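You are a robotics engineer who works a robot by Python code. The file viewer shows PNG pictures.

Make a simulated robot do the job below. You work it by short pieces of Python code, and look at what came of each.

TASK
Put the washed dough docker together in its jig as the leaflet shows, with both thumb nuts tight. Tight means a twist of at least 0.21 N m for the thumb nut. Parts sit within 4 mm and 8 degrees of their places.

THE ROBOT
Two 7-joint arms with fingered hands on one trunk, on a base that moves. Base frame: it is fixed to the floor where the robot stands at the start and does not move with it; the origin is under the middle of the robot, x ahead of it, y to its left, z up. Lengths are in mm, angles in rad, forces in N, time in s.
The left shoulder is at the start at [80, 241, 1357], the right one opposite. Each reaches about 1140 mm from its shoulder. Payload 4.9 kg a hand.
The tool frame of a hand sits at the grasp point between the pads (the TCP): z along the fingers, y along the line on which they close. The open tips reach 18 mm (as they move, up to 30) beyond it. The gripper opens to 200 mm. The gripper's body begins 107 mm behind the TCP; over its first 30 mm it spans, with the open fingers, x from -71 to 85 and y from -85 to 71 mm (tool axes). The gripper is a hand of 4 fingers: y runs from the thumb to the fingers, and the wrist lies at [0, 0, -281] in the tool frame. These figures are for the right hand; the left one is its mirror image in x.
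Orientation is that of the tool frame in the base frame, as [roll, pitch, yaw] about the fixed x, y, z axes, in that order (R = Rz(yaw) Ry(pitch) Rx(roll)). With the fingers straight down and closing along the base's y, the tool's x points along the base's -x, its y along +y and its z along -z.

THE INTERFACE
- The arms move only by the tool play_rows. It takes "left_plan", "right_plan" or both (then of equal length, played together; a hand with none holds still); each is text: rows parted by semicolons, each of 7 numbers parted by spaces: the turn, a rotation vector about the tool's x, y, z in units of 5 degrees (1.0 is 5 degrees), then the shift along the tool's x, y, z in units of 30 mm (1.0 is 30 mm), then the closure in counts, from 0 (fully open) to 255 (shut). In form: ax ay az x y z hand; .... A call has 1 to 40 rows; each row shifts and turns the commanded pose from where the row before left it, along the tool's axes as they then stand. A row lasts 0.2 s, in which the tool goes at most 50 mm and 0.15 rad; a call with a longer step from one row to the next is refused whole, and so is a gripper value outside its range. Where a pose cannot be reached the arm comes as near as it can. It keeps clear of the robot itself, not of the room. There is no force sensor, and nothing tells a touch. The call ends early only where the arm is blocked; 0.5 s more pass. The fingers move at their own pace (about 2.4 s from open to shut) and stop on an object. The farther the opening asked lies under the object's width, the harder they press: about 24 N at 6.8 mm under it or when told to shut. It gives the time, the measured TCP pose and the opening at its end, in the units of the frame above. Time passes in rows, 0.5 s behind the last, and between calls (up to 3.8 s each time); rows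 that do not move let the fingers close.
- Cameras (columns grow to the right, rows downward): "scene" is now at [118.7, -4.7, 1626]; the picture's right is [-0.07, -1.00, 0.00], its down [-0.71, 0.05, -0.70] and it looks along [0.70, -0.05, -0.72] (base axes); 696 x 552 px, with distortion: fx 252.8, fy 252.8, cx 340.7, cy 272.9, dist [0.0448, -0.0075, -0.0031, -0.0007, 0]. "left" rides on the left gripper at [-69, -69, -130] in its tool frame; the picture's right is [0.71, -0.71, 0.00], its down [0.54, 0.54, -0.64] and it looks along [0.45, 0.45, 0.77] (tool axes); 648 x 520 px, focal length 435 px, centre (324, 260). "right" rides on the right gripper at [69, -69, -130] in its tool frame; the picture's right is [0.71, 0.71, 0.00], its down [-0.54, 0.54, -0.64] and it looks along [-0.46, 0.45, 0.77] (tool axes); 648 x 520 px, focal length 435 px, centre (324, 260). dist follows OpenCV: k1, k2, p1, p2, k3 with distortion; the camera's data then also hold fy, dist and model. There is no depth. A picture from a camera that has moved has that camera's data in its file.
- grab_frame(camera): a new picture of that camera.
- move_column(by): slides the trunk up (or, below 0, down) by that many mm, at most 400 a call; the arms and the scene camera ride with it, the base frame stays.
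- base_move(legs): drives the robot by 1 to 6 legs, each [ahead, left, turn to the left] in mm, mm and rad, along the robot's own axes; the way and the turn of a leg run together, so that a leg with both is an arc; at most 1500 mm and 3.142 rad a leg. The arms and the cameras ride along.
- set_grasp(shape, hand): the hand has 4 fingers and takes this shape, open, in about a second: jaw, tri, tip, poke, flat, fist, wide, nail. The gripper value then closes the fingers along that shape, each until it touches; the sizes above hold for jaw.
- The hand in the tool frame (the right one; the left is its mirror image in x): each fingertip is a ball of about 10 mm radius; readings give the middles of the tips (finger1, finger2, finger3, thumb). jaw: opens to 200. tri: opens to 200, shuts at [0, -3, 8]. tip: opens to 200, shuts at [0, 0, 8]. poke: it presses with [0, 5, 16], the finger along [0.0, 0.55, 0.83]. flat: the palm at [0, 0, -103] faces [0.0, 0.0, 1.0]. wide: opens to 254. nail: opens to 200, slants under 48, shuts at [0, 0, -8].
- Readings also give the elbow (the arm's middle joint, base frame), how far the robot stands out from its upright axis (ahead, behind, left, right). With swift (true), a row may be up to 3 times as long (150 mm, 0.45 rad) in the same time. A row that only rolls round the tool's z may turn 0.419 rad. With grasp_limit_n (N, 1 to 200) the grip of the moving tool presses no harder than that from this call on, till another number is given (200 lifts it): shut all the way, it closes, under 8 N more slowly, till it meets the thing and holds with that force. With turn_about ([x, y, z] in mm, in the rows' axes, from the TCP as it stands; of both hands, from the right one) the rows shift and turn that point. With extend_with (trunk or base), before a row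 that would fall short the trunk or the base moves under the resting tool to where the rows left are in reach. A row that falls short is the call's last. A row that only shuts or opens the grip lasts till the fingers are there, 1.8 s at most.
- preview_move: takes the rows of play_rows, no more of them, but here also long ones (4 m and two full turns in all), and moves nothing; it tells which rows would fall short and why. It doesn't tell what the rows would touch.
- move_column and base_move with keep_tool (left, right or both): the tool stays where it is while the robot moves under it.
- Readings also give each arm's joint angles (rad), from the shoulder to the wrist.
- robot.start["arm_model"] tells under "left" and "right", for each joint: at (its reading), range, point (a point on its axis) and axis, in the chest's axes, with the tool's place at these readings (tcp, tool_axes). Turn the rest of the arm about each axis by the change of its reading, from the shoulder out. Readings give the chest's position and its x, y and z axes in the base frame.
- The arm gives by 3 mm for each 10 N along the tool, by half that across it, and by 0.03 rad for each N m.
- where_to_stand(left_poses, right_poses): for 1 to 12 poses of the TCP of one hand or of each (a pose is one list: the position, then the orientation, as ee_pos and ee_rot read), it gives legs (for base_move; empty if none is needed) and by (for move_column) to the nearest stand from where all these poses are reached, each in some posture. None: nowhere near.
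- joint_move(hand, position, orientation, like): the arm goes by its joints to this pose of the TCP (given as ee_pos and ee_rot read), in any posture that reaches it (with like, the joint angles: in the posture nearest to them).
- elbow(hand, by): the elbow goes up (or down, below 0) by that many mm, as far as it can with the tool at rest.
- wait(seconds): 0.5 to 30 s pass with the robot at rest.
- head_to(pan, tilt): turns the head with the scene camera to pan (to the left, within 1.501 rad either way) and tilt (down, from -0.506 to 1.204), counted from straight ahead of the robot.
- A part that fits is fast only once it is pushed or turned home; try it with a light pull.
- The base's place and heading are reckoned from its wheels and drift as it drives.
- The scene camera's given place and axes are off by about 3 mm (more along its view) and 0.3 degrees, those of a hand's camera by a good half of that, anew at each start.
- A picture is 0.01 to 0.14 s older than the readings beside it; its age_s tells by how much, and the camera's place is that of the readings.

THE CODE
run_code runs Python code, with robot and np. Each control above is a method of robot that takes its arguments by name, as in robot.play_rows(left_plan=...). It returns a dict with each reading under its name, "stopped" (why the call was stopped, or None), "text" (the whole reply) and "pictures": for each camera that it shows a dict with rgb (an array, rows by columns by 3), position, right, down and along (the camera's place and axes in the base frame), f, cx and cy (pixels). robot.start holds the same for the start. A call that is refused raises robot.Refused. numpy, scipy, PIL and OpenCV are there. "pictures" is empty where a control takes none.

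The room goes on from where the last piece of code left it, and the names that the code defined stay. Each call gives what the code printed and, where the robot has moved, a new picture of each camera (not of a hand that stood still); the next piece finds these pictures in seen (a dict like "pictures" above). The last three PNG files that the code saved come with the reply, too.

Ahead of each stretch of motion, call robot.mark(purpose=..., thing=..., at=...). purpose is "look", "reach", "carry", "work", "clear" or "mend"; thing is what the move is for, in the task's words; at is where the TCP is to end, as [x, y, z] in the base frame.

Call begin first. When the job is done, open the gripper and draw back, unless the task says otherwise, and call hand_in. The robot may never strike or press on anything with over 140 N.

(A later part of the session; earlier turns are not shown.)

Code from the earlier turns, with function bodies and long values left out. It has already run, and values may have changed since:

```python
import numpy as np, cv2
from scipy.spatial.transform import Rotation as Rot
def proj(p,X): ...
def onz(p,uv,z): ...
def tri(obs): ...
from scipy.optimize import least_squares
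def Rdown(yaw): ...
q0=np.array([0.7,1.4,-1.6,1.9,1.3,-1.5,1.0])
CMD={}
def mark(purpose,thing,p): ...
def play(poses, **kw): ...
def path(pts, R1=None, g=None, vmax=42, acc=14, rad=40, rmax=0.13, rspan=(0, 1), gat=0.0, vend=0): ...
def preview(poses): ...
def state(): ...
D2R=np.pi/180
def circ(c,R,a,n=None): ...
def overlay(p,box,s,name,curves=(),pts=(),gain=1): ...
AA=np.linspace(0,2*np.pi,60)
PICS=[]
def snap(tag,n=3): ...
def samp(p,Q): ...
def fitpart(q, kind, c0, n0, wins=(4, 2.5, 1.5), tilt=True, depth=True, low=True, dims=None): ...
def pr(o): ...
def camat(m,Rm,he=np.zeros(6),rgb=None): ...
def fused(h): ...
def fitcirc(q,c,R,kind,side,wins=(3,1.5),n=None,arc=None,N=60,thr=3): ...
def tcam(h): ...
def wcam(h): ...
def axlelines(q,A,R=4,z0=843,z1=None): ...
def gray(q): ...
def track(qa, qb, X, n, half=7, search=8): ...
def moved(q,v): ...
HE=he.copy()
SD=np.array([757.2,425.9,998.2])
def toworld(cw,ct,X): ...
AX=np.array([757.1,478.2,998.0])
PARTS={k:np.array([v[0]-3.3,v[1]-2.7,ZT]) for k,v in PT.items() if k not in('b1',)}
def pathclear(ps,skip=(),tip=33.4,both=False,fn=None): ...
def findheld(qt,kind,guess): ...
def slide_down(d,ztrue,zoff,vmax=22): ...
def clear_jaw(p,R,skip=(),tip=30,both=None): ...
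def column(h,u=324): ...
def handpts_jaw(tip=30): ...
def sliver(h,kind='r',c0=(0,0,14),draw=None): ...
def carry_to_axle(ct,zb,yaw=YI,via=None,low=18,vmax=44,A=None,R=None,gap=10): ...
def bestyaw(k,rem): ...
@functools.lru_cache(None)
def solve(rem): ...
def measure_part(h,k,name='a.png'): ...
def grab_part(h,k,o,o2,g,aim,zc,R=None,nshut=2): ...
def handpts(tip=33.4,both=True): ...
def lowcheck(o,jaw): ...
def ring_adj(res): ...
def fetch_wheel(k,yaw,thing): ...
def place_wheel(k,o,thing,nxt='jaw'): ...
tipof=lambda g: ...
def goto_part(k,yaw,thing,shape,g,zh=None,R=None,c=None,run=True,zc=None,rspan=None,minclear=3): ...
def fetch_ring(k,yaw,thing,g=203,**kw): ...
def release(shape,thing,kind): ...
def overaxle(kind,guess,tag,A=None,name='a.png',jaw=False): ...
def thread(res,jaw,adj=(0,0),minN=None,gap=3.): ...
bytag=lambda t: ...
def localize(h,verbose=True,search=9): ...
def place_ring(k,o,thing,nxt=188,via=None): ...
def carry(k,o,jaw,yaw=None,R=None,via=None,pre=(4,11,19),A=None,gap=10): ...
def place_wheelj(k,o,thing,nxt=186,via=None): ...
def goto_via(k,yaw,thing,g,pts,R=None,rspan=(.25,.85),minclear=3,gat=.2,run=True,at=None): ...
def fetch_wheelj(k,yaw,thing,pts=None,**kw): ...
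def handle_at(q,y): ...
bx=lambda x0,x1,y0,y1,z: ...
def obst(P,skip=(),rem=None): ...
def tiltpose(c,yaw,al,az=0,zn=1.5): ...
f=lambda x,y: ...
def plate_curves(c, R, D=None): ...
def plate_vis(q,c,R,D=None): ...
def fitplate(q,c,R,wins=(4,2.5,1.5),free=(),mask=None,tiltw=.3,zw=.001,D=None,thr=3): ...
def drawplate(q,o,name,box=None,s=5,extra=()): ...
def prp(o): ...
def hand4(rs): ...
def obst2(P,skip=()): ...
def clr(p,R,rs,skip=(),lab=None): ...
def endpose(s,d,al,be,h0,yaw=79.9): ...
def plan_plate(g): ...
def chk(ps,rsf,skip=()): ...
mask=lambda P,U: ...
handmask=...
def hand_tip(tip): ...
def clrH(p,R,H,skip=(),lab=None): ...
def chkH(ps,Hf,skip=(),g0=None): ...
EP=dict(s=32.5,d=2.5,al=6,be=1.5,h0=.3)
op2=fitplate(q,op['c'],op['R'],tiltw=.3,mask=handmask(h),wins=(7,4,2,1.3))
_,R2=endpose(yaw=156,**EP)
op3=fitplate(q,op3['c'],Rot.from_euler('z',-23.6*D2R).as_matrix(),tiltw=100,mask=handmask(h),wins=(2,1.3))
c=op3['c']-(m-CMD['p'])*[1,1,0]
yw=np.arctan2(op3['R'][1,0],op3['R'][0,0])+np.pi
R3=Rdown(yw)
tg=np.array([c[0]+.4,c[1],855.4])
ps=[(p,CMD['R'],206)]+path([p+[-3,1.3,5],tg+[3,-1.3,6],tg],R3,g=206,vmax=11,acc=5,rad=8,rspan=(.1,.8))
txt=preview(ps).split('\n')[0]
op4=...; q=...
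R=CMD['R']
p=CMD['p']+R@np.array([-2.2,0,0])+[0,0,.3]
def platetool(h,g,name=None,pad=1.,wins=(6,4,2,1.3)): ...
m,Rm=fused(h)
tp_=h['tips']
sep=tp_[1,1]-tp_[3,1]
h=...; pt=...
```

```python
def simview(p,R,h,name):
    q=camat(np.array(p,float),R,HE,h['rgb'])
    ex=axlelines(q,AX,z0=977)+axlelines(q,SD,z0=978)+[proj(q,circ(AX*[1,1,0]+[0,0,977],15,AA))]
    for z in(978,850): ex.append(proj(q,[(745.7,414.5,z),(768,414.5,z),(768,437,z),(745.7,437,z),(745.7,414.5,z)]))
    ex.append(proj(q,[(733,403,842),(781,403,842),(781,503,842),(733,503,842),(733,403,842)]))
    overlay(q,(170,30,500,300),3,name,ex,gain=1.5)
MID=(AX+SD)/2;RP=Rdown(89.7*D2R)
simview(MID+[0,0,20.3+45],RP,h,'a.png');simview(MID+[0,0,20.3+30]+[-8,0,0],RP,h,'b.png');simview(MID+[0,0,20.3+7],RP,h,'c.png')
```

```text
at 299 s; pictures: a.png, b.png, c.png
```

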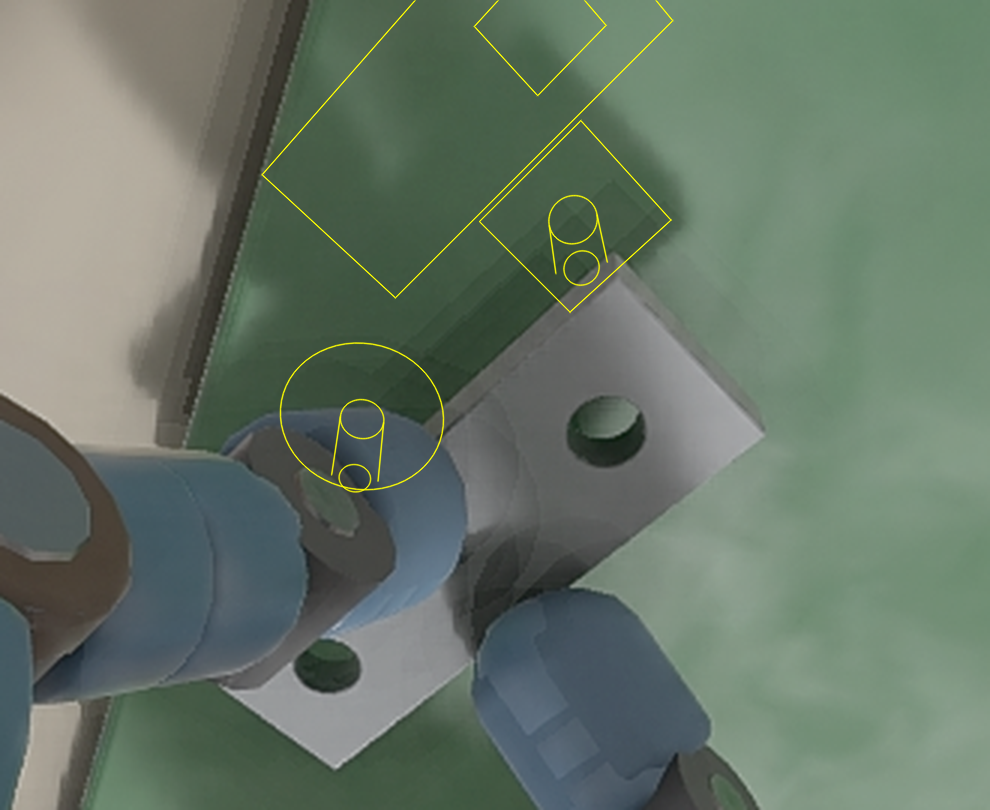

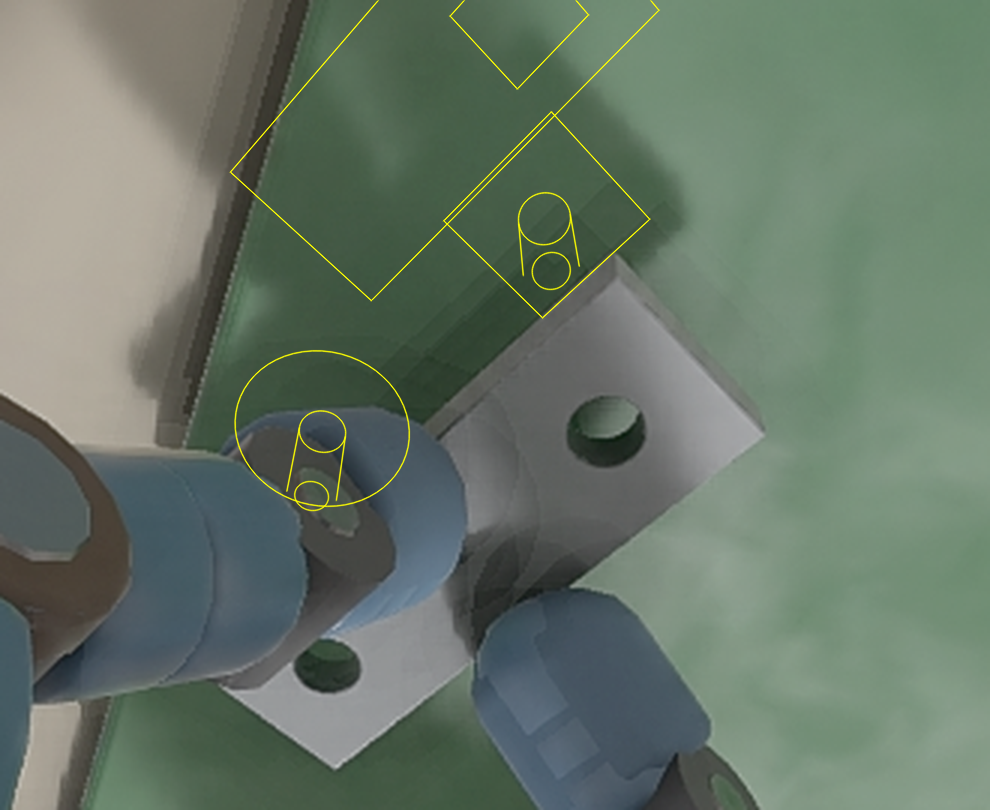

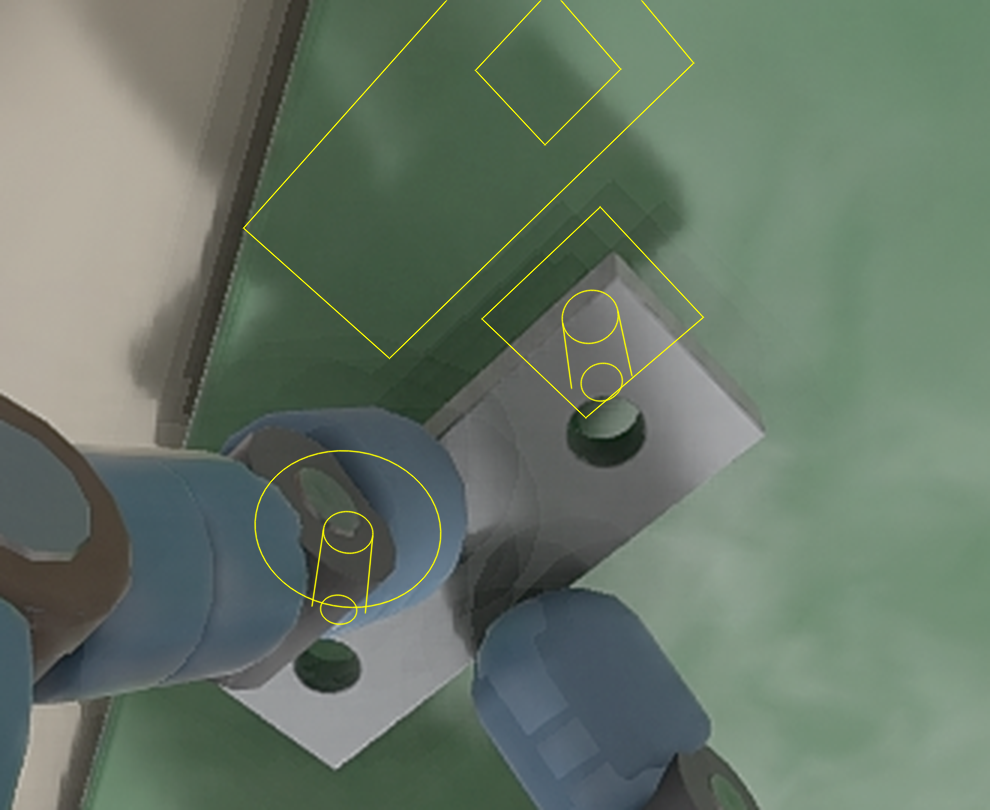

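```python
pA_,pB_=PARTS.pop('pA'),PARTS.pop('pB')
p=CMD['p'];tg=MID-RP@np.array([pt['c'][0],pt['c'][1],20.3])+[0,0,52]
ps=path([p+[-8,-5,120],np.r_[tg[:2]+[45,28],tg[2]+8],tg],RP,rad=60,vmax=30,acc=8,rspan=(.15,.92))
c_=chkH(ps,hand_tip);txt=preview(ps).split('\n')[0];print(len(ps),c_,txt)
# the plate's own clearance
def plate_clear(ps):
    G=np.array([[x,y,20.5] for x in np.linspace(-40,40,9) for y in(-14,0,14)]);return min(min(v.min() for v in obst2(p+G@R.T).values()) for p,R,g in ps)
print(plate_clear(ps))
if c_[0]>10 and txt.startswith('every') and plate_clear(ps)>15:
    r=play(ps);state();h=snap('high plate');pt=platetool(h,pt);q=wcam(h)
    def worldlines(q):
        ex=axlelines(q,AX,z0=977)+axlelines(q,SD,z0=978)+[proj(q,circ(AX*[1,1,0]+[0,0,977],15,AA))]
        for z in(978,850): ex.append(proj(q,[(745.7,414.5,z),(768,414.5,z),(768,437,z),(745.7,437,z),(745.7,414.5,z)]))
        ex.append(proj(q,[(733,403,842),(781,403,842),(781,503,842),(733,503,842),(733,403,842)]));return ex
    overlay(q,(230,10,440,220),5,'a.png',worldlines(q),gain=1.5);overlay(q,(320,60,410,150),10,'b.png',gain=1.5)
```

```text
15 (44.0, 'stack', 4) every row is in reach
51.90000000000009
t 302.2 stop None pos [ 756.6  452.2 1069.9] err [ 0.3  0.1 -0.5] yaw 89.3 roterr [-0.17  0.04 -0.42] gap 17.1
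tips [[118.2, 0.7, 5.7], [-0.4, 15.7, 6.1], [-127.6, -0.5, 0.7], [1.0, -13.9, 7.7]] q [0.59, 1.463, -1.503, 1.963, 1.492, -1.676, -1.211] chest [276.7, 81.9, 1359.0]
tool c [ 0.07 -0.79 12.99] dir -0.1 n [ 0.1 -1.8] N 165/182 sd 0.19
at 302 s; pictures: scene, right, a.png, b.png
```

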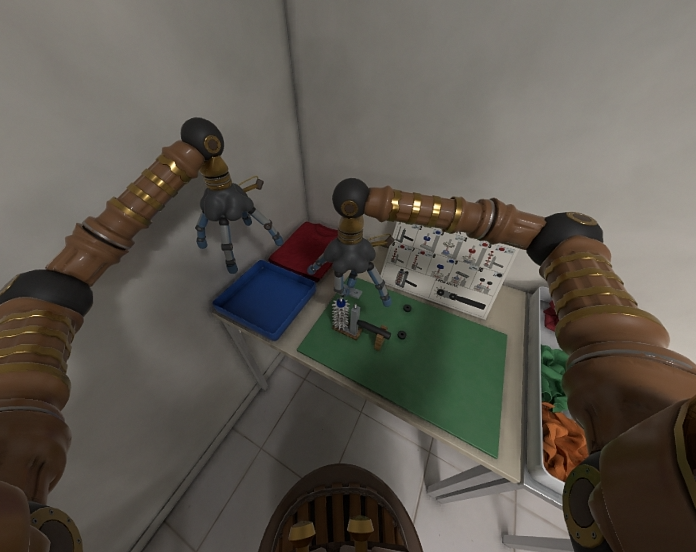

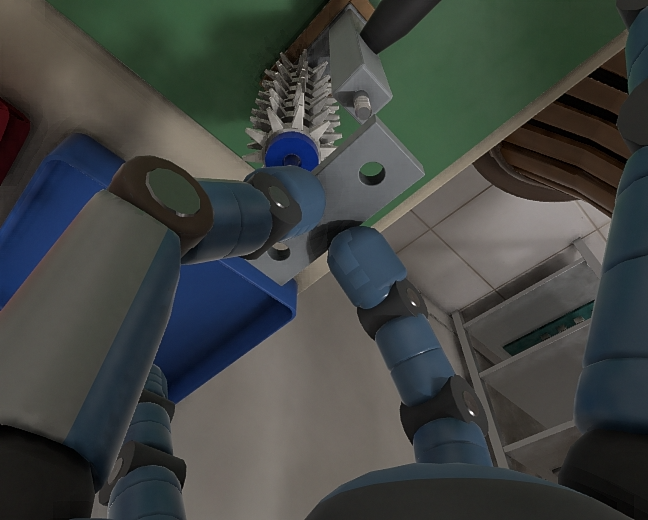

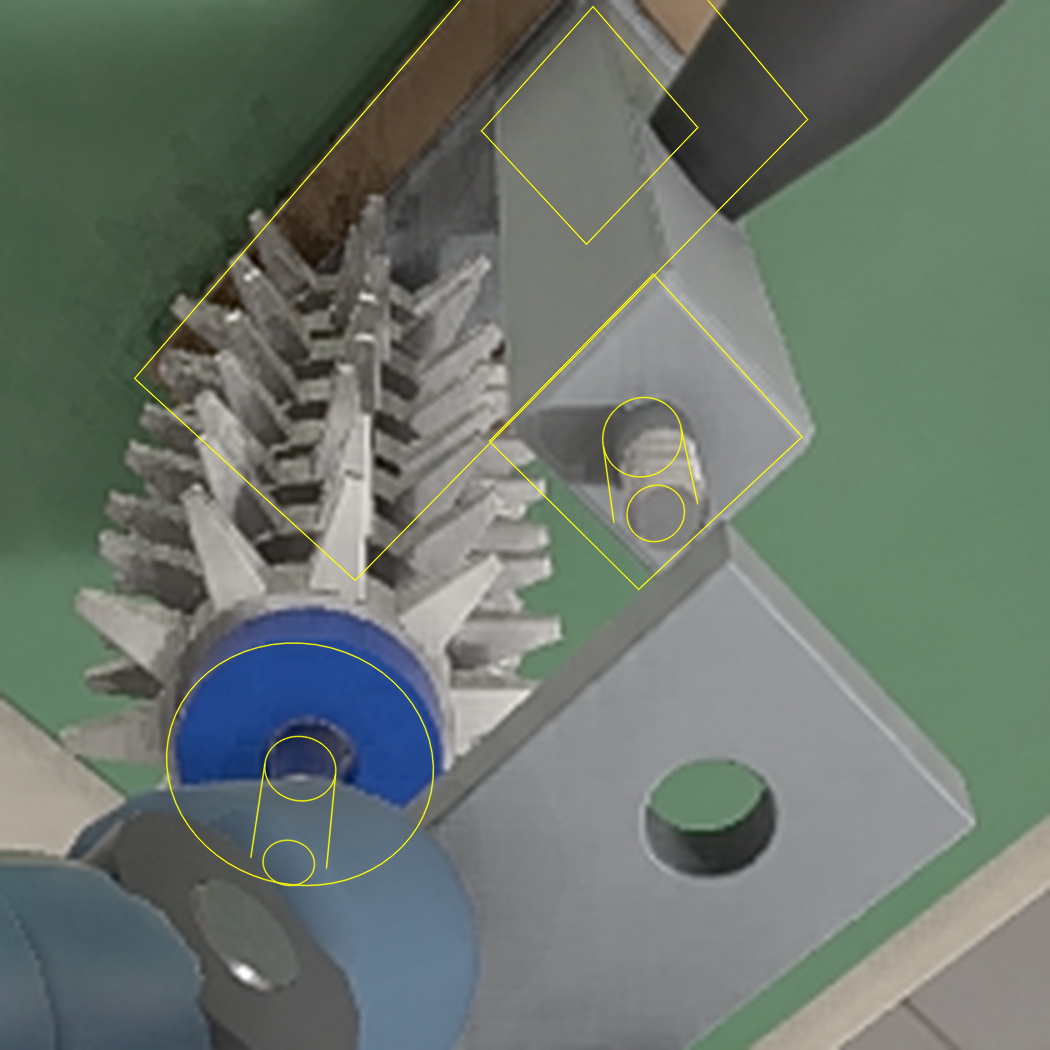

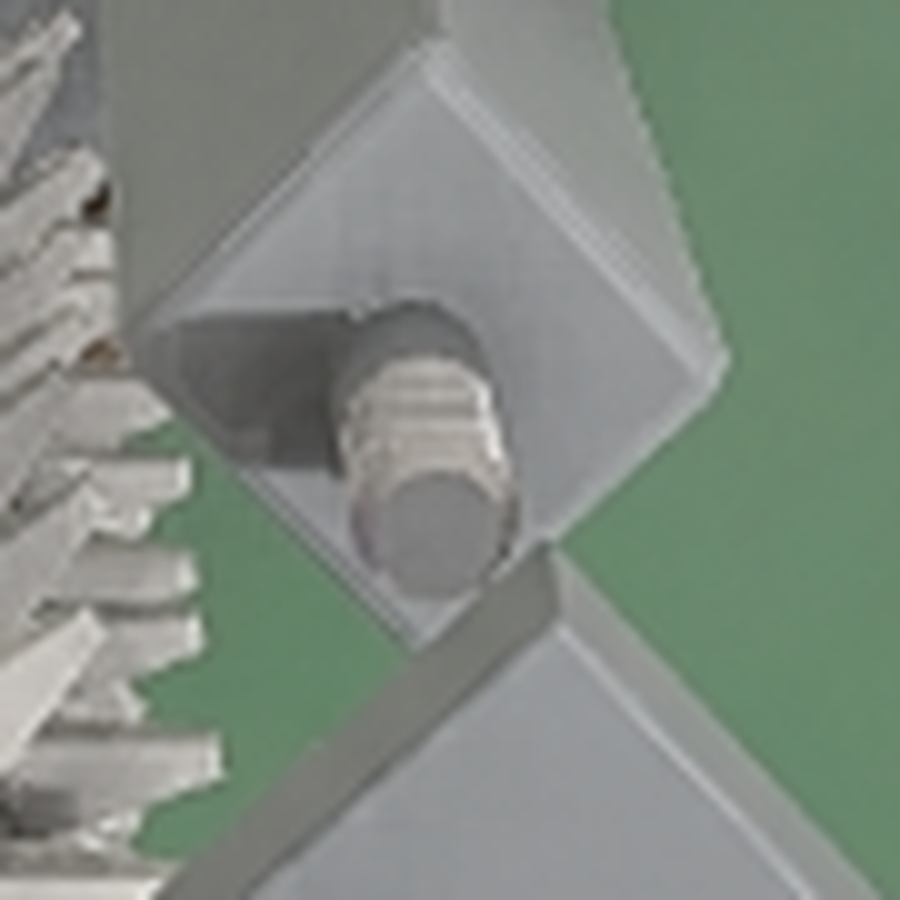

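```python
q=wcam(h)
c0=onz(q,np.array([363.3,113.0]),SD[2]);print('stud by eye',c0,c0-SD)
cs,Rs,sd,N,E=fitcirc(q,c0,3.1,None,-1,wins=(1.2,.9),N=48,thr=1.5);print('stud',cs,Rs,sd,N,cs-SD)
ob=fitpart(q,'b',np.array([756.3,477.4,977.]),(0,0,-1.),tilt=False,depth=False);print('blue',pr(ob));ob2=fitpart(q,'b',ob['c'],(0,0,-1.),tilt=False);print('blue',pr(ob2))
f=lambda x,y:np.array([320+x/10-.5,60+y/10-.5])
cor=[onz(q,f(*u),977.3) for u in((432,38),(731,362),(420,650),(122,345))];print(np.round(cor,1),np.mean(cor,0))
overlay(q,(320,60,410,150),10,'a.png',[proj(q,circ(cs,Rs,AA)),proj(q,circ(cs*[1,1,0]+[0,0,978],4,AA))],[E],gain=1.5)
overlay(q,(255,120,330,175),12,'b.png',[proj(q,circ(ob['c'],r_,AA)) for r_ in(15,5.25)]+axlelines(q,AX+(cs-SD),z0=977),[ob['E']],gain=2.2)
m,Rm=fused(h);print('fused-cmd',m-CMD['p'])
for s in(1,-1): print('hole bottom',(m+Rm@(pt['c']+pt['R']@np.array([26*s,0,-7.6]))).round(2))
```

```text
stud by eye [755.97 425.27 998.2 ] [-1.23 -0.63  0.  ]
stud [755.91 425.28 998.2 ] 3.0970051516971977 0.14078864360126297 45 [-1.29 -0.62  0.  ]
blue c [756.63 477.04 977.  ] bot [756.63 477.04 969.  ] tilt [-0. -0.] sd 0.16 N 105
blue c [757.62 475.68 980.83] bot [757.62 475.68 972.83] tilt [-0.  0.] sd 0.14 N 112
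[[767.2 413.4 977.3]
 [744.9 413.3 977.3]
 [744.9 434.5 977.3]
 [767.5 434.3 977.3]] [756.14 423.88 977.3 ]
fused-cmd [ 0.    0.03 -0.69]
hole bottom [ 756.6   426.   1049.15]
hole bottom [ 757.13  477.99 1049.08]
at 302 s; pictures: a.png, b.png
```

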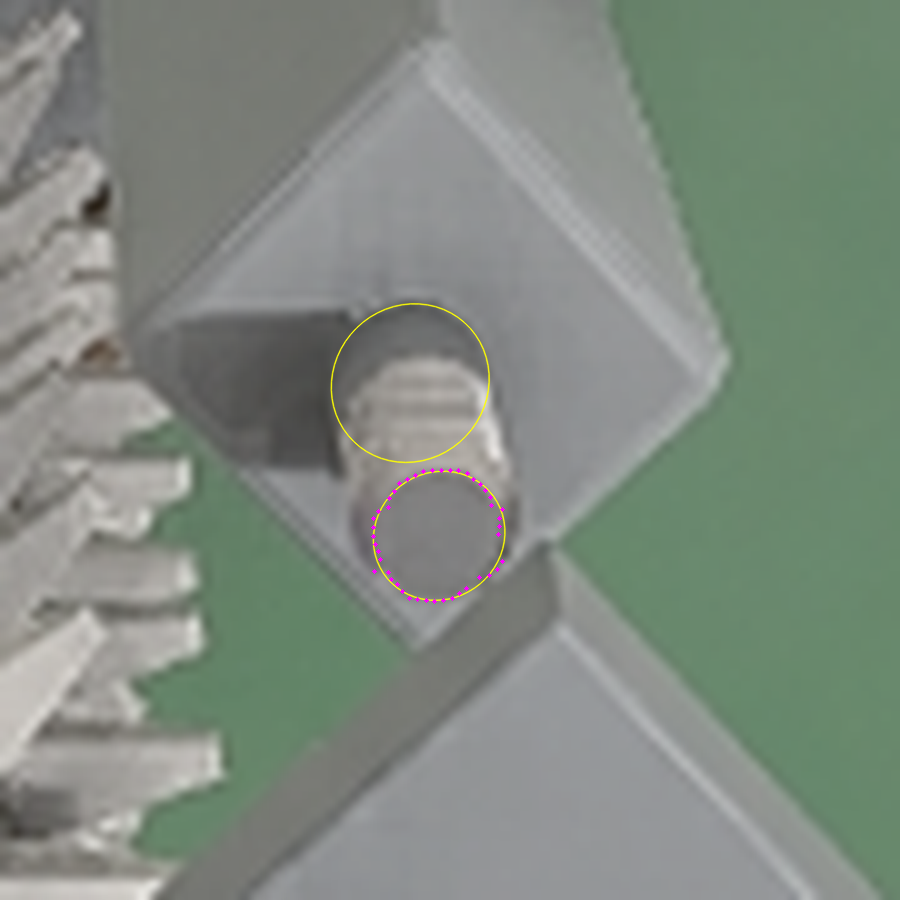

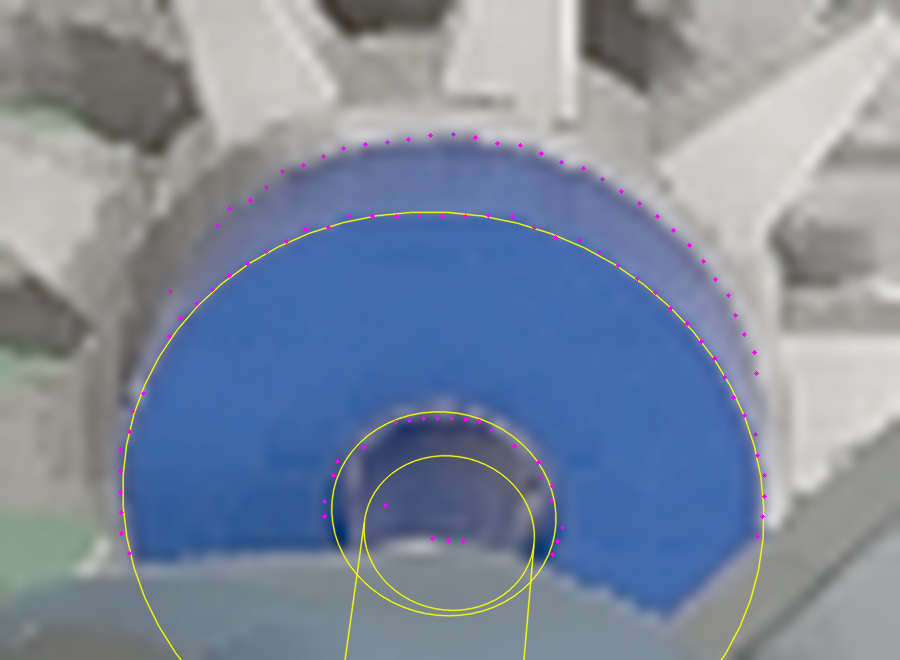

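```python
sh=np.array([1.15,.7,0]);QP=dict(q);QP['position']=q['position']+sh
g=lambda x,y:np.array([230+x/5-.5,10+y/5-.5])
LM2=[(onz(QP,f(432,38),977.3),(0,0,1)),(onz(QP,f(731,362),977.3),(0,0,1)),(onz(QP,g(500,562),965),(0,0,1)),(onz(QP,g(348,372),965),(0,0,1)),(onz(QP,g(192,490),965),(0,0,1)),(onz(QP,g(80,598),965),(0,0,1)),
     (onz(QP,g(737,220),905),(0,0,1)),(onz(QP,g(652,122),910),(0,0,1)),(onz(QP,g(405,612),977),(0,0,1))]
print([x[0].round(1) for x in LM2])
def loc2(h,LM,QR,search=8):
    q0=wcam(h);Xs=[];Us=[]
    for X,n in LM:
        u,s=track(QR,q0,X,np.array(n,float),search=search,half=6)
        print(X.round(0),None if u is None else (u-proj(q0,X)).round(2),round(s,2))
        if s>.85:Xs.append(X);Us.append(u)
    Xs=np.array(Xs);Us=np.array(Us)
    fn=lambda v:np.r_[((proj(moved(q0,v),Xs)-Us)/.25).ravel(),v[:3]/1.5,v[3:]/.002]
    s=least_squares(fn,np.zeros(6),loss='soft_l1',x_scale='jac');print('loc',s.x[:3].round(2),np.degrees(s.x[3:]).round(2),(s.fun[:-6]*.25).round(2))
    return moved(q0,s.x)
p=CMD['p']+[-.85,-.65,0];p[2]-=1049.1-998.1-5.5
RP2=Rot.from_euler('z',.4*D2R).as_matrix()@CMD['R']
r=play(path([p],RP2,vmax=18,acc=6));h=snap('over studs');pt=platetool(h,pt);cw=loc2(h,LM2,QP);qt=tcam(h)
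HB=[toworld(cw,qt,pt['c']+pt['R']@np.array([26*s,0,-7.6])) for s in(1,-1)];print('stud-hole',(SD-HB[0]).round(2),'axle-hole',(AX-HB[1]).round(2))
overlay(cw,(230,40,440,250),5,'a.png',worldlines(cw),[proj(cw,np.array([x[0] for x in LM2]))],gain=1.5)
```

```text
[array([768.4, 414.1, 977.3]), array([746. , 414. , 977.3]), array([755.5, 449.5, 965. ]), array([781.5, 446.2, 965. ]), array([785.2, 467.3, 965. ]), array([786.3, 485.5, 965. ]), array([747.7, 413.8, 905. ]), array([764.7, 413.2, 910. ]), array([762.5, 457.2, 977. ])]
t 303.6 stop None pos [ 755.9  451.5 1023.9] err [ 0.5  0.1 -1. ] yaw 89.9 roterr [-0.23  0.09 -0.19] gap 17.1
tool c [ 0.06 -0.8  13.04] dir -0.1 n [-0.1 -1.8] N 163/180 sd 0.21
[768. 414. 977.] [2.97 1.01] 0.97
[746. 414. 977.] [2.51 0.13] 0.99
[756. 450. 965.] None 0
[781. 446. 965.] [2.73 1.78] 0.75
[785. 467. 965.] [ 1.73 -3.83] 0.56
[786. 486. 965.] [ 2.47 -0.12] 0.96
[748. 414. 905.] [1.67 1.12] 1.0
[765. 413. 910.] [1.62 0.34] 0.99
[762. 457. 977.] None 0
loc [1.3  0.9  0.54] [-0.07  0.05  0.1 ] [-0.21 -0.55 -0.11  0.21  0.06  0.2   0.06 -0.65  0.32  0.19]
stud-hole [-0.38  0.1  -6.31] axle-hole [-0.36  0.4  -6.12]
at 304 s; pictures: scene, right, a.png
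```

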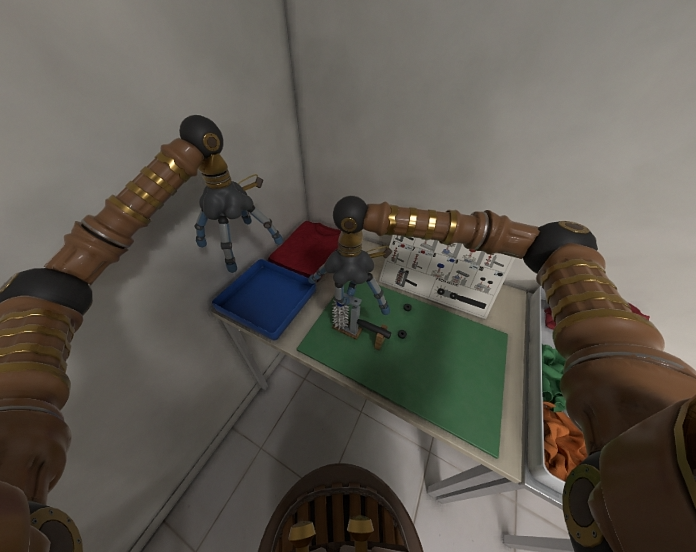

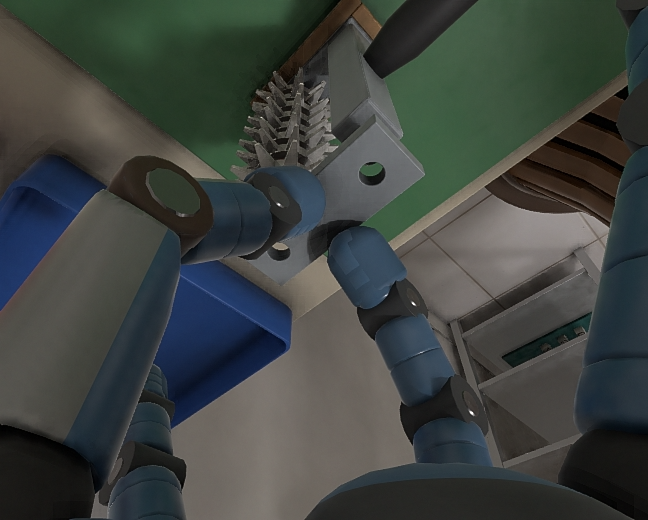

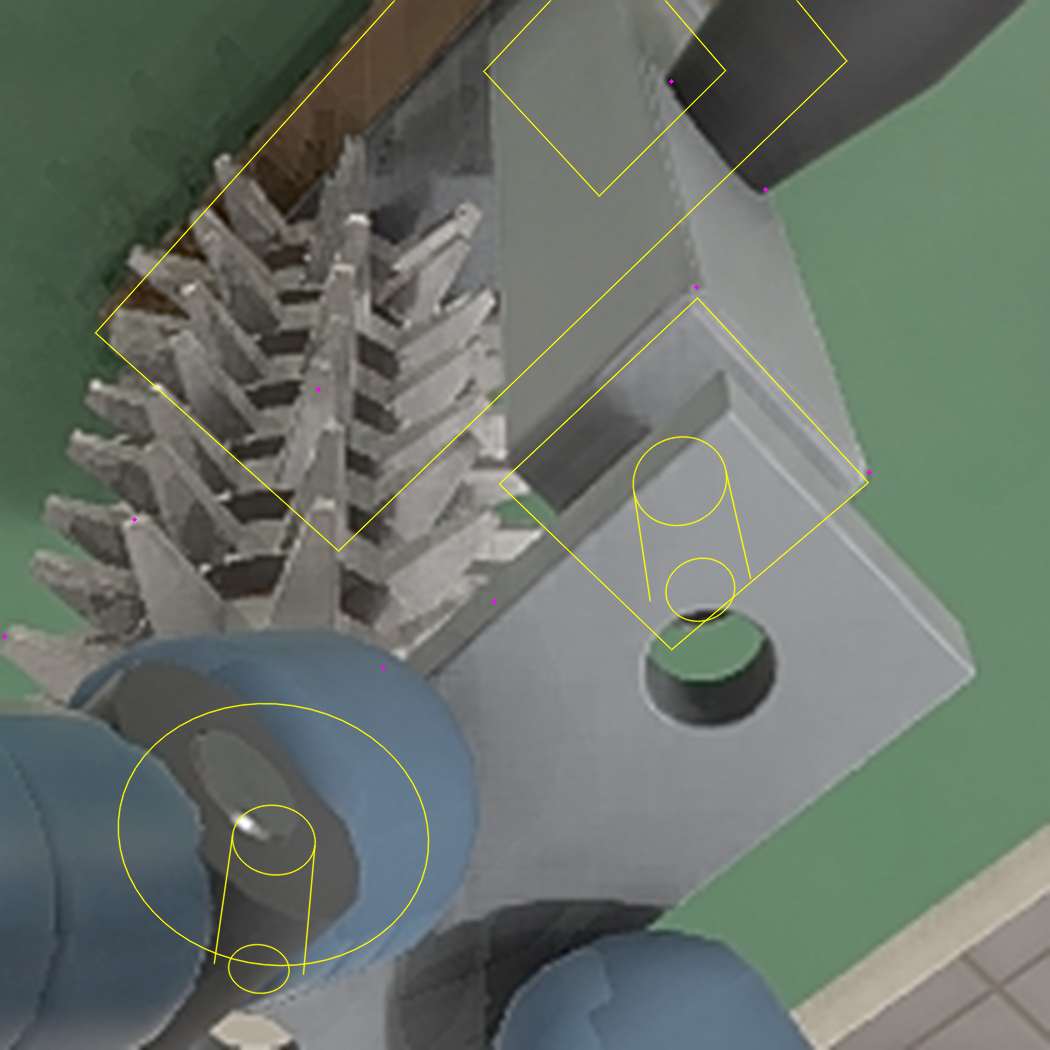

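```python
p=CMD['p']+[-.35,.25,0];R=CMD['R'];z0=p[2];tot=HB[0][2]-977.8
mark('carry','end plate',(p[0],p[1],z0-tot))
zs=[2,5,8,11,15,20,24,tot]
r=play([(np.r_[p[:2],z0-z],R,255) for z in zs]);state();h=snap('plate down');pt2=platetool(h,pt,'a.png')
```

```text
t 305.4 stop None pos [ 756.6  451.4 1007.3] err [ 1.5 -0.3  9.1] yaw 89.8 roterr [-0.12 -0.55 -0.31] gap 18.7
tips [[118.2, 0.7, 5.7], [-0.3, 17.4, 6.0], [-127.6, -0.5, 0.7], [-0.1, -13.1, 6.5]] q [0.597, 1.41, -1.6, 1.951, 1.401, -1.606, -1.232] chest [274.8, 83.0, 1355.9]
tool c [ 0.32  0.12 11.71] dir -0.3 n [-0.7  1.4] N 120/167 sd 0.21
at 305 s; pictures: scene, right, a.png
```

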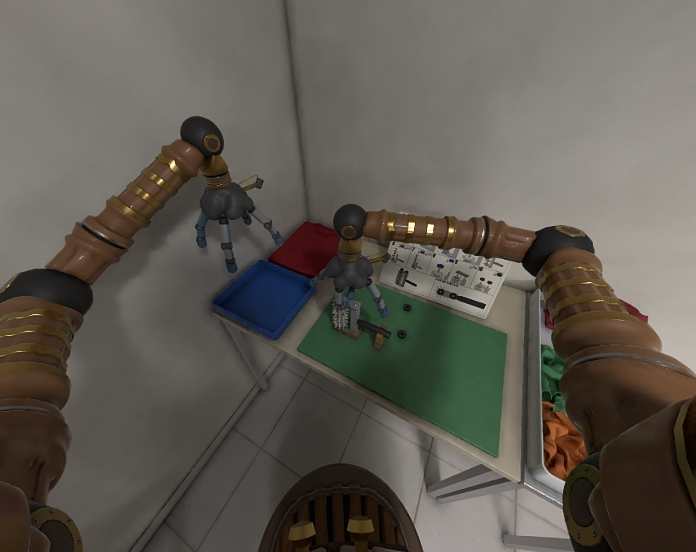

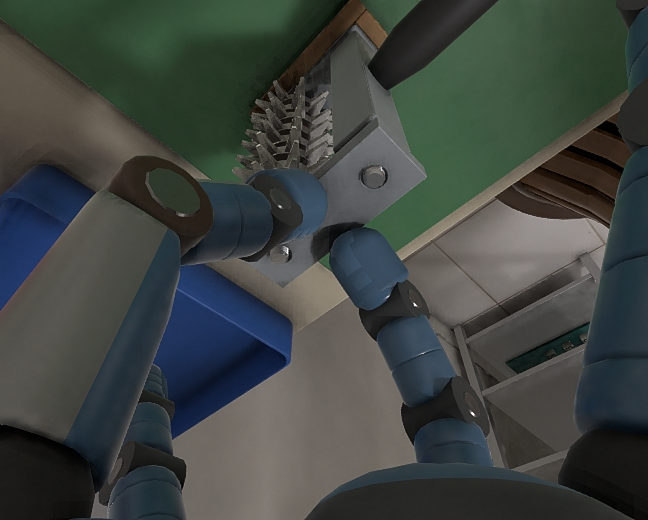

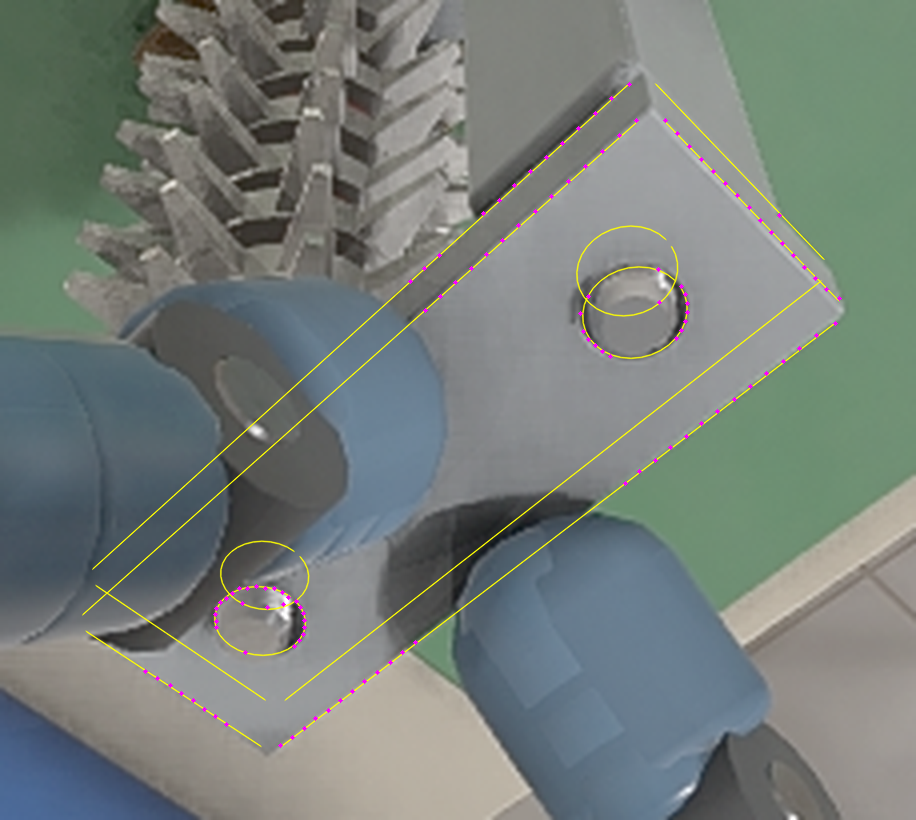

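```python
h=snap('plate down avg',8);qt=tcam(h)
overlay(h,(352,155,396,199),20,'a.png',gain=1.5);overlay(h,(258,232,302,276),20,'b.png',gain=1.5)
cw=loc2(h,LM2,QP)
pw=toworld(cw,qt,pt2['c']);print('plate top centre',pw, 'holes',[toworld(cw,qt,pt2['c']+pt2['R']@np.array([26*s,0,0])).round(2) for s in(1,-1)])
x=bytag('rel eighth star wheel');overlay(x,(140,195,350,285),5,'c.png',gain=1.5)
```

```text
[768. 414. 977.] None 0
[746. 414. 977.] None 0
[756. 450. 965.] None 0
[781. 446. 965.] None 0
[785. 467. 965.] [-0.95  2.19] 0.51
[786. 486. 965.] None 0
[748. 414. 905.] [ 0.27 -0.91] 0.98
[765. 413. 910.] [ 0.53 -1.86] 0.99
[762. 457. 977.] None 0
loc [-0.42  0.63 -0.18] [ 0.   -0.    0.03] [ 0.14 -0.42 -0.13  0.38]
plate top centre [755.38 452.07 990.76] holes [array([755.43, 426.07, 991.11]), array([755.32, 478.07, 990.42])]
at 305 s; pictures: a.png, b.png, c.png
```

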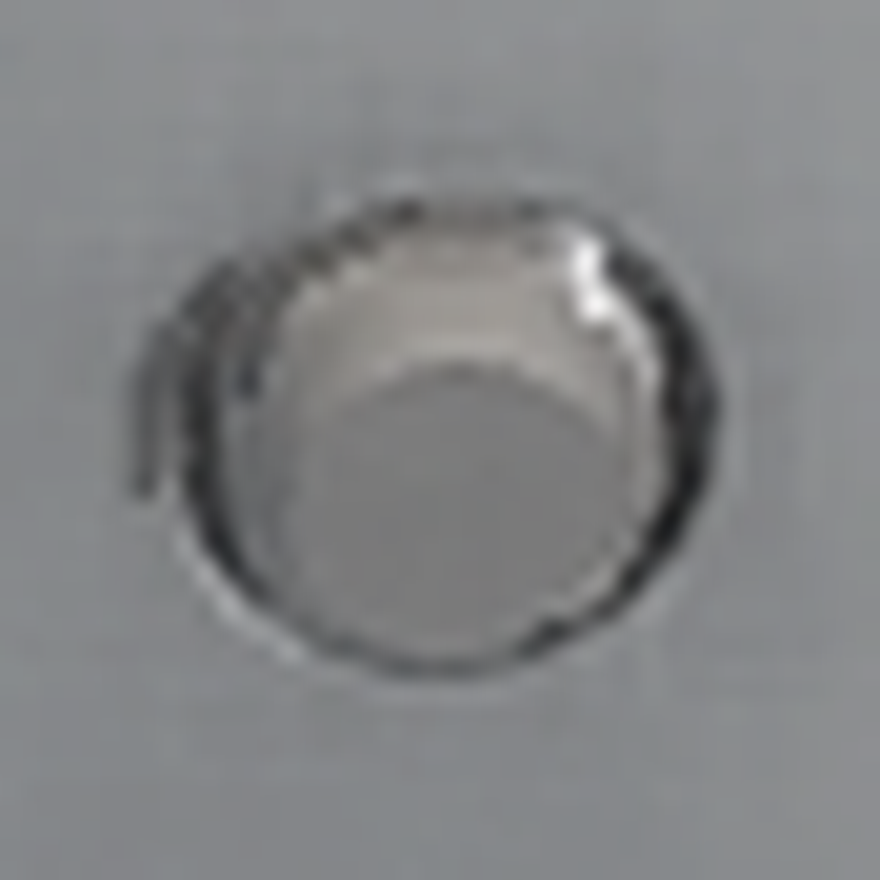

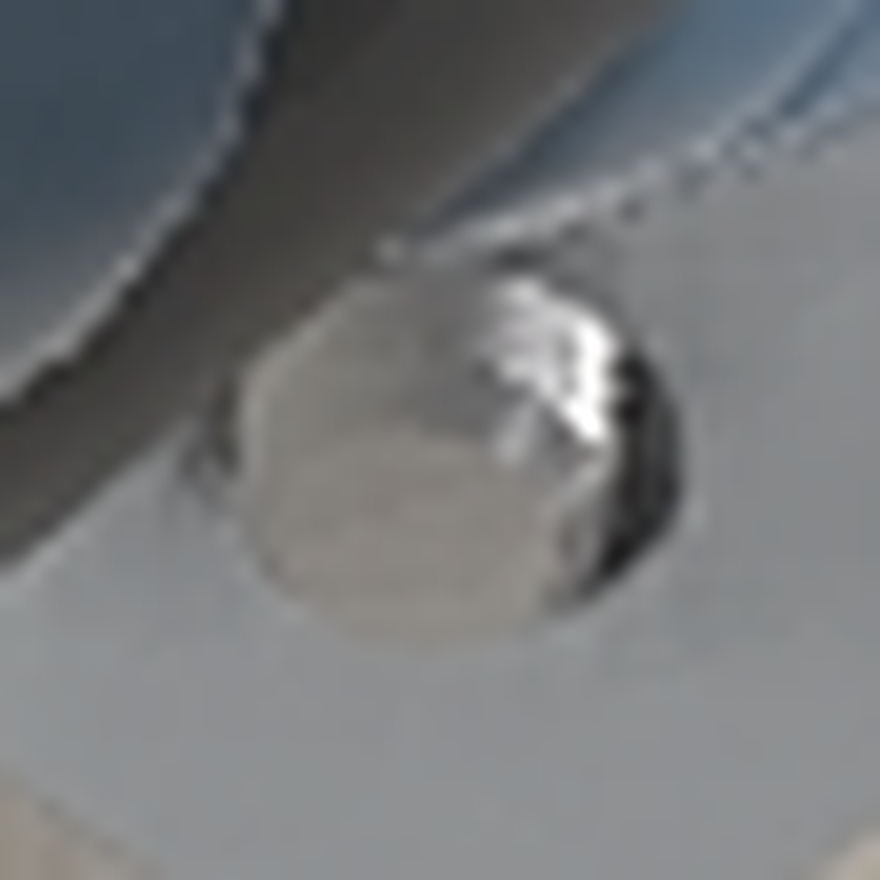

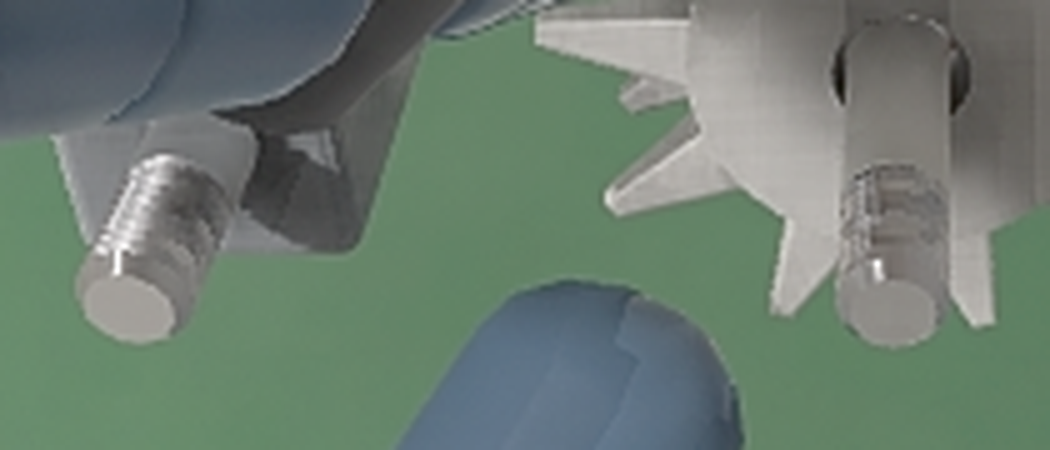

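```python
h0_=bytag('over studs');cw0=loc2(h0_,LM2,QP)
def feats(q,mask,n=150):
    G=gray(q).astype(np.float32);P=cv2.goodFeaturesToTrack(G,n,.003,7,mask=mask.astype(np.uint8),blockSize=5);return P[:,0]
def lk(qa,qb,U,U0):
    a=np.clip(gray(qa)*1.6,0,255).astype(np.uint8);b=np.clip(gray(qb)*1.6,0,255).astype(np.uint8)
    V,st,e=cv2.calcOpticalFlowPyrLK(a,b,U.astype(np.float32)[:,None],U0.astype(np.float32)[:,None].copy(),winSize=(11,11),maxLevel=1,flags=cv2.OPTFLOW_USE_INITIAL_FLOW);return V[:,0],st[:,0],e[:,0]
M=np.zeros((520,648),bool);M[5:165,225:325]=1;M[5:105,325:470]=1;M[125:150,392:410]=0;M[260:420,235:325]=0;M[290:400,225:300]=1;M[140:175,20:100]=1
U=feats(cw0,M);LM3=[]
for u in U:
    best=None
    for z in np.arange(830,980,8.):
        X=onz(cw0,u,z);ub=proj(QP,X)
        if not(20<ub[0]<628 and 12<ub[1]<500):continue
        try:v,s=track(cw0,QP,X,np.array([0,0,1.]),half=5,search=2)
        except Exception: continue
        if v is not None and (best is None or s>best[0]):best=(s,v)
    if best and best[0]>.93:
        X,e=tri([(cw0,u),(QP,best[1])])
        if max(e)<.25 and 825<X[2]<985:LM3.append((X,(0,0,1)))
print(len(LM3))
hm=dict(h);hm['cmd']=(h['m'][0],h['m'][1]);q0=wcam(hm);Xs=[];Us=[]
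for X,n in LM3:
    u,s=track(cw0,q0,X,np.array(n,float),search=6,half=5)
    if s>.92:Xs.append(X);Us.append(u)
Xs=np.array(Xs);Us=np.array(Us)
fn=lambda v:np.r_[((proj(moved(q0,v),Xs)-Us)/.2).ravel(),v[:3]/2,v[3:]/.003]
s=least_squares(fn,np.zeros(6),loss='cauchy',x_scale='jac');print(len(Xs),s.x[:3].round(2),np.degrees(s.x[3:]).round(2),np.median(np.abs(s.fun[:-6]))*.2,Xs[:,2].round())
cw=moved(q0,s.x);qt=tcam(h)
print('TCP true',toworld(cw,qt,(0,0,0)).round(2),'cmd',CMD['p'].round(2))
for sg,A in((1,SD),(-1,AX)): print('tip - hole top',(A-toworld(cw,qt,pt2['c']+pt2['R']@np.array([26*sg,0,0]))).round(2),'tip - hole bottom',(A-toworld(cw,qt,pt2['c']+pt2['R']@np.array([26*sg,0,-7.6]))).round(2))
overlay(cw,(258,150,400,280),7,'a.png',[proj(cw,circ(A,3.1,AA)) for A in(SD,AX)],gain=1.5)
# leaflet views
for i,x in enumerate(PICS):
    qq=wcam(x) if 'cmd' in x else None
    if qq is None: continue
    X=np.array([1075,230,905.]);u=proj(qq,X);d=X-qq['position']
    if 40<u[0]<600 and 20<u[1]<440 and d@qq['along']>0 and np.linalg.norm(d)<330: print(i,x['tag'],u.round(),np.linalg.norm(d).round())
```

```text
[768. 414. 977.] [2.97 1.01] 0.97
[746. 414. 977.] [2.51 0.13] 0.99
[756. 450. 965.] None 0
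[781. 446. 965.] [2.73 1.78] 0.75
[785. 467. 965.] [ 1.73 -3.83] 0.56
[786. 486. 965.] [ 2.47 -0.12] 0.96
[748. 414. 905.] [1.67 1.12] 1.0
[765. 413. 910.] [1.62 0.34] 0.99
[762. 457. 977.] None 0
loc [1.3  0.9  0.54] [-0.07  0.05  0.1 ] [-0.21 -0.55 -0.11  0.21  0.06  0.2   0.06 -0.65  0.32  0.19]
Traceback (most recent call last):
  File "code125", line 8, in <module>
    U=feats(cw0,M);LM3=[]
  File "code125", line 3, in feats
    G=gray(q).astype(np.float32);P=cv2.goodFeaturesToTrack(G,n,.003,7,mask=mask.astype(np.uint8),blockSize=5);return P[:,0]
                                   ~~~~~~~~~~~~~~~~~~~~~~~^^^^^^^^^^^^^^^^^^^^^^^^^^^^^^^^^^^^^^^^^^^^^^^^^^^
cv2.error: OpenCV(4.12.0) /io/opencv/modules/imgproc/src/corner.cpp:254: error: (-215:Assertion failed) src.type() == CV_8UC1 || src.type() == CV_32FC1 in function 'cornerEigenValsVecs'
at 305 s; pictures: none, as the robot has not moved
```

```python
def feats(q,mask,n=150):
    G=gray(q).astype(np.float32);G=G.mean(2) if G.ndim==3 else G
    P=cv2.goodFeaturesToTrack(np.ascontiguousarray(G),n,.003,7,mask=mask.astype(np.uint8),blockSize=5);return P[:,0]
U=feats(cw0,M);LM3=[]
for u in U:
    best=None
    for z in np.arange(830,980,8.):
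        X=onz(cw0,u,z);ub=proj(QP,X)
        if not(20<ub[0]<628 and 12<ub[1]<500):continue
        try:v,s=track(cw0,QP,X,np.array([0,0,1.]),half=5,search=2)
        except Exception: continue
        if v is not None and (best is None or s>best[0]):best=(s,v)
    if best and best[0]>.93:
        X,e=tri([(cw0,u),(QP,best[1])])
        if max(e)<.35 and 825<X[2]<985:LM3.append((X,(0,0,1)))
print(len(LM3))
hm=dict(h);hm['cmd']=(h['m'][0],h['m'][1]);q0=wcam(hm);Xs=[];Us=[]
for X,n in LM3:
    u,s=track(cw0,q0,X,np.array(n,float),search=6,half=5)
    if s>.92:Xs.append(X);Us.append(u)
Xs=np.array(Xs);Us=np.array(Us)
fn=lambda v:np.r_[((proj(moved(q0,v),Xs)-Us)/.2).ravel(),v[:3]/2,v[3:]/.003]
s=least_squares(fn,np.zeros(6),loss='soft_l1',x_scale='jac');s=least_squares(fn,s.x,loss='cauchy',x_scale='jac');print(len(Xs),s.x[:3].round(2),np.degrees(s.x[3:]).round(2),np.median(np.abs(s.fun[:-6]))*.2,Xs[:,2].round())
cw=moved(q0,s.x);qt=tcam(h)
print('TCP true',toworld(cw,qt,(0,0,0)).round(2),'cmd',CMD['p'].round(2),'before',toworld(cw0,tcam(h0_),(0,0,0)).round(2),h0_['cmd'][0].round(2))
for sg,A in((1,SD),(-1,AX)): print('tip - hole top',(A-toworld(cw,qt,pt2['c']+pt2['R']@np.array([26*sg,0,0]))).round(2),'tip - hole bottom',(A-toworld(cw,qt,pt2['c']+pt2['R']@np.array([26*sg,0,-7.6]))).round(2))
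overlay(cw,(258,150,400,280),7,'a.png',[proj(cw,circ(A,3.1,AA)) for A in(SD,AX)],gain=1.5)
for i,x in enumerate(PICS):
    qq=wcam(x) if 'cmd' in x else None
    if qq is None: continue
    X=np.array([1075,230,905.]);u=proj(qq,X);d=X-qq['position']
    if 40<u[0]<600 and 20<u[1]<480 and d@qq['along']>0 and np.linalg.norm(d)<360: print(i,x['tag'],u.round(),np.linalg.norm(d).round())
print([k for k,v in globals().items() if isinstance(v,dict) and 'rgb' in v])
```

```text
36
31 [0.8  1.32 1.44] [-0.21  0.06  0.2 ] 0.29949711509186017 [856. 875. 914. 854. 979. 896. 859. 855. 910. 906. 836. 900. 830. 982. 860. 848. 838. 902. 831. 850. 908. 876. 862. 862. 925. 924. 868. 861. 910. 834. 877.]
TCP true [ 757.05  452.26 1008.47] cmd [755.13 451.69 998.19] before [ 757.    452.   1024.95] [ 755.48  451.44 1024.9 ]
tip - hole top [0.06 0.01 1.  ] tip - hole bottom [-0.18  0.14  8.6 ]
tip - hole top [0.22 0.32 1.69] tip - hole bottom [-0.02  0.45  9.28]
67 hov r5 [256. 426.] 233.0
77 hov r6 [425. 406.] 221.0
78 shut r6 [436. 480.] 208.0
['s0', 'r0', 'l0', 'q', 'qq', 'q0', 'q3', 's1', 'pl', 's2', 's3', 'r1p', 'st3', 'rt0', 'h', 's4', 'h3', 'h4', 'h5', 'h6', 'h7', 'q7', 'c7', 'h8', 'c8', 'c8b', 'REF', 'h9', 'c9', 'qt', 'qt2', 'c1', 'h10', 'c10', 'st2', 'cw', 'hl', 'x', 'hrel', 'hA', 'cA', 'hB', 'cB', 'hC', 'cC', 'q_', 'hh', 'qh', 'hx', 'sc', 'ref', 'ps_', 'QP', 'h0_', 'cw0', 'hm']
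at 305 s; pictures: a.png
```

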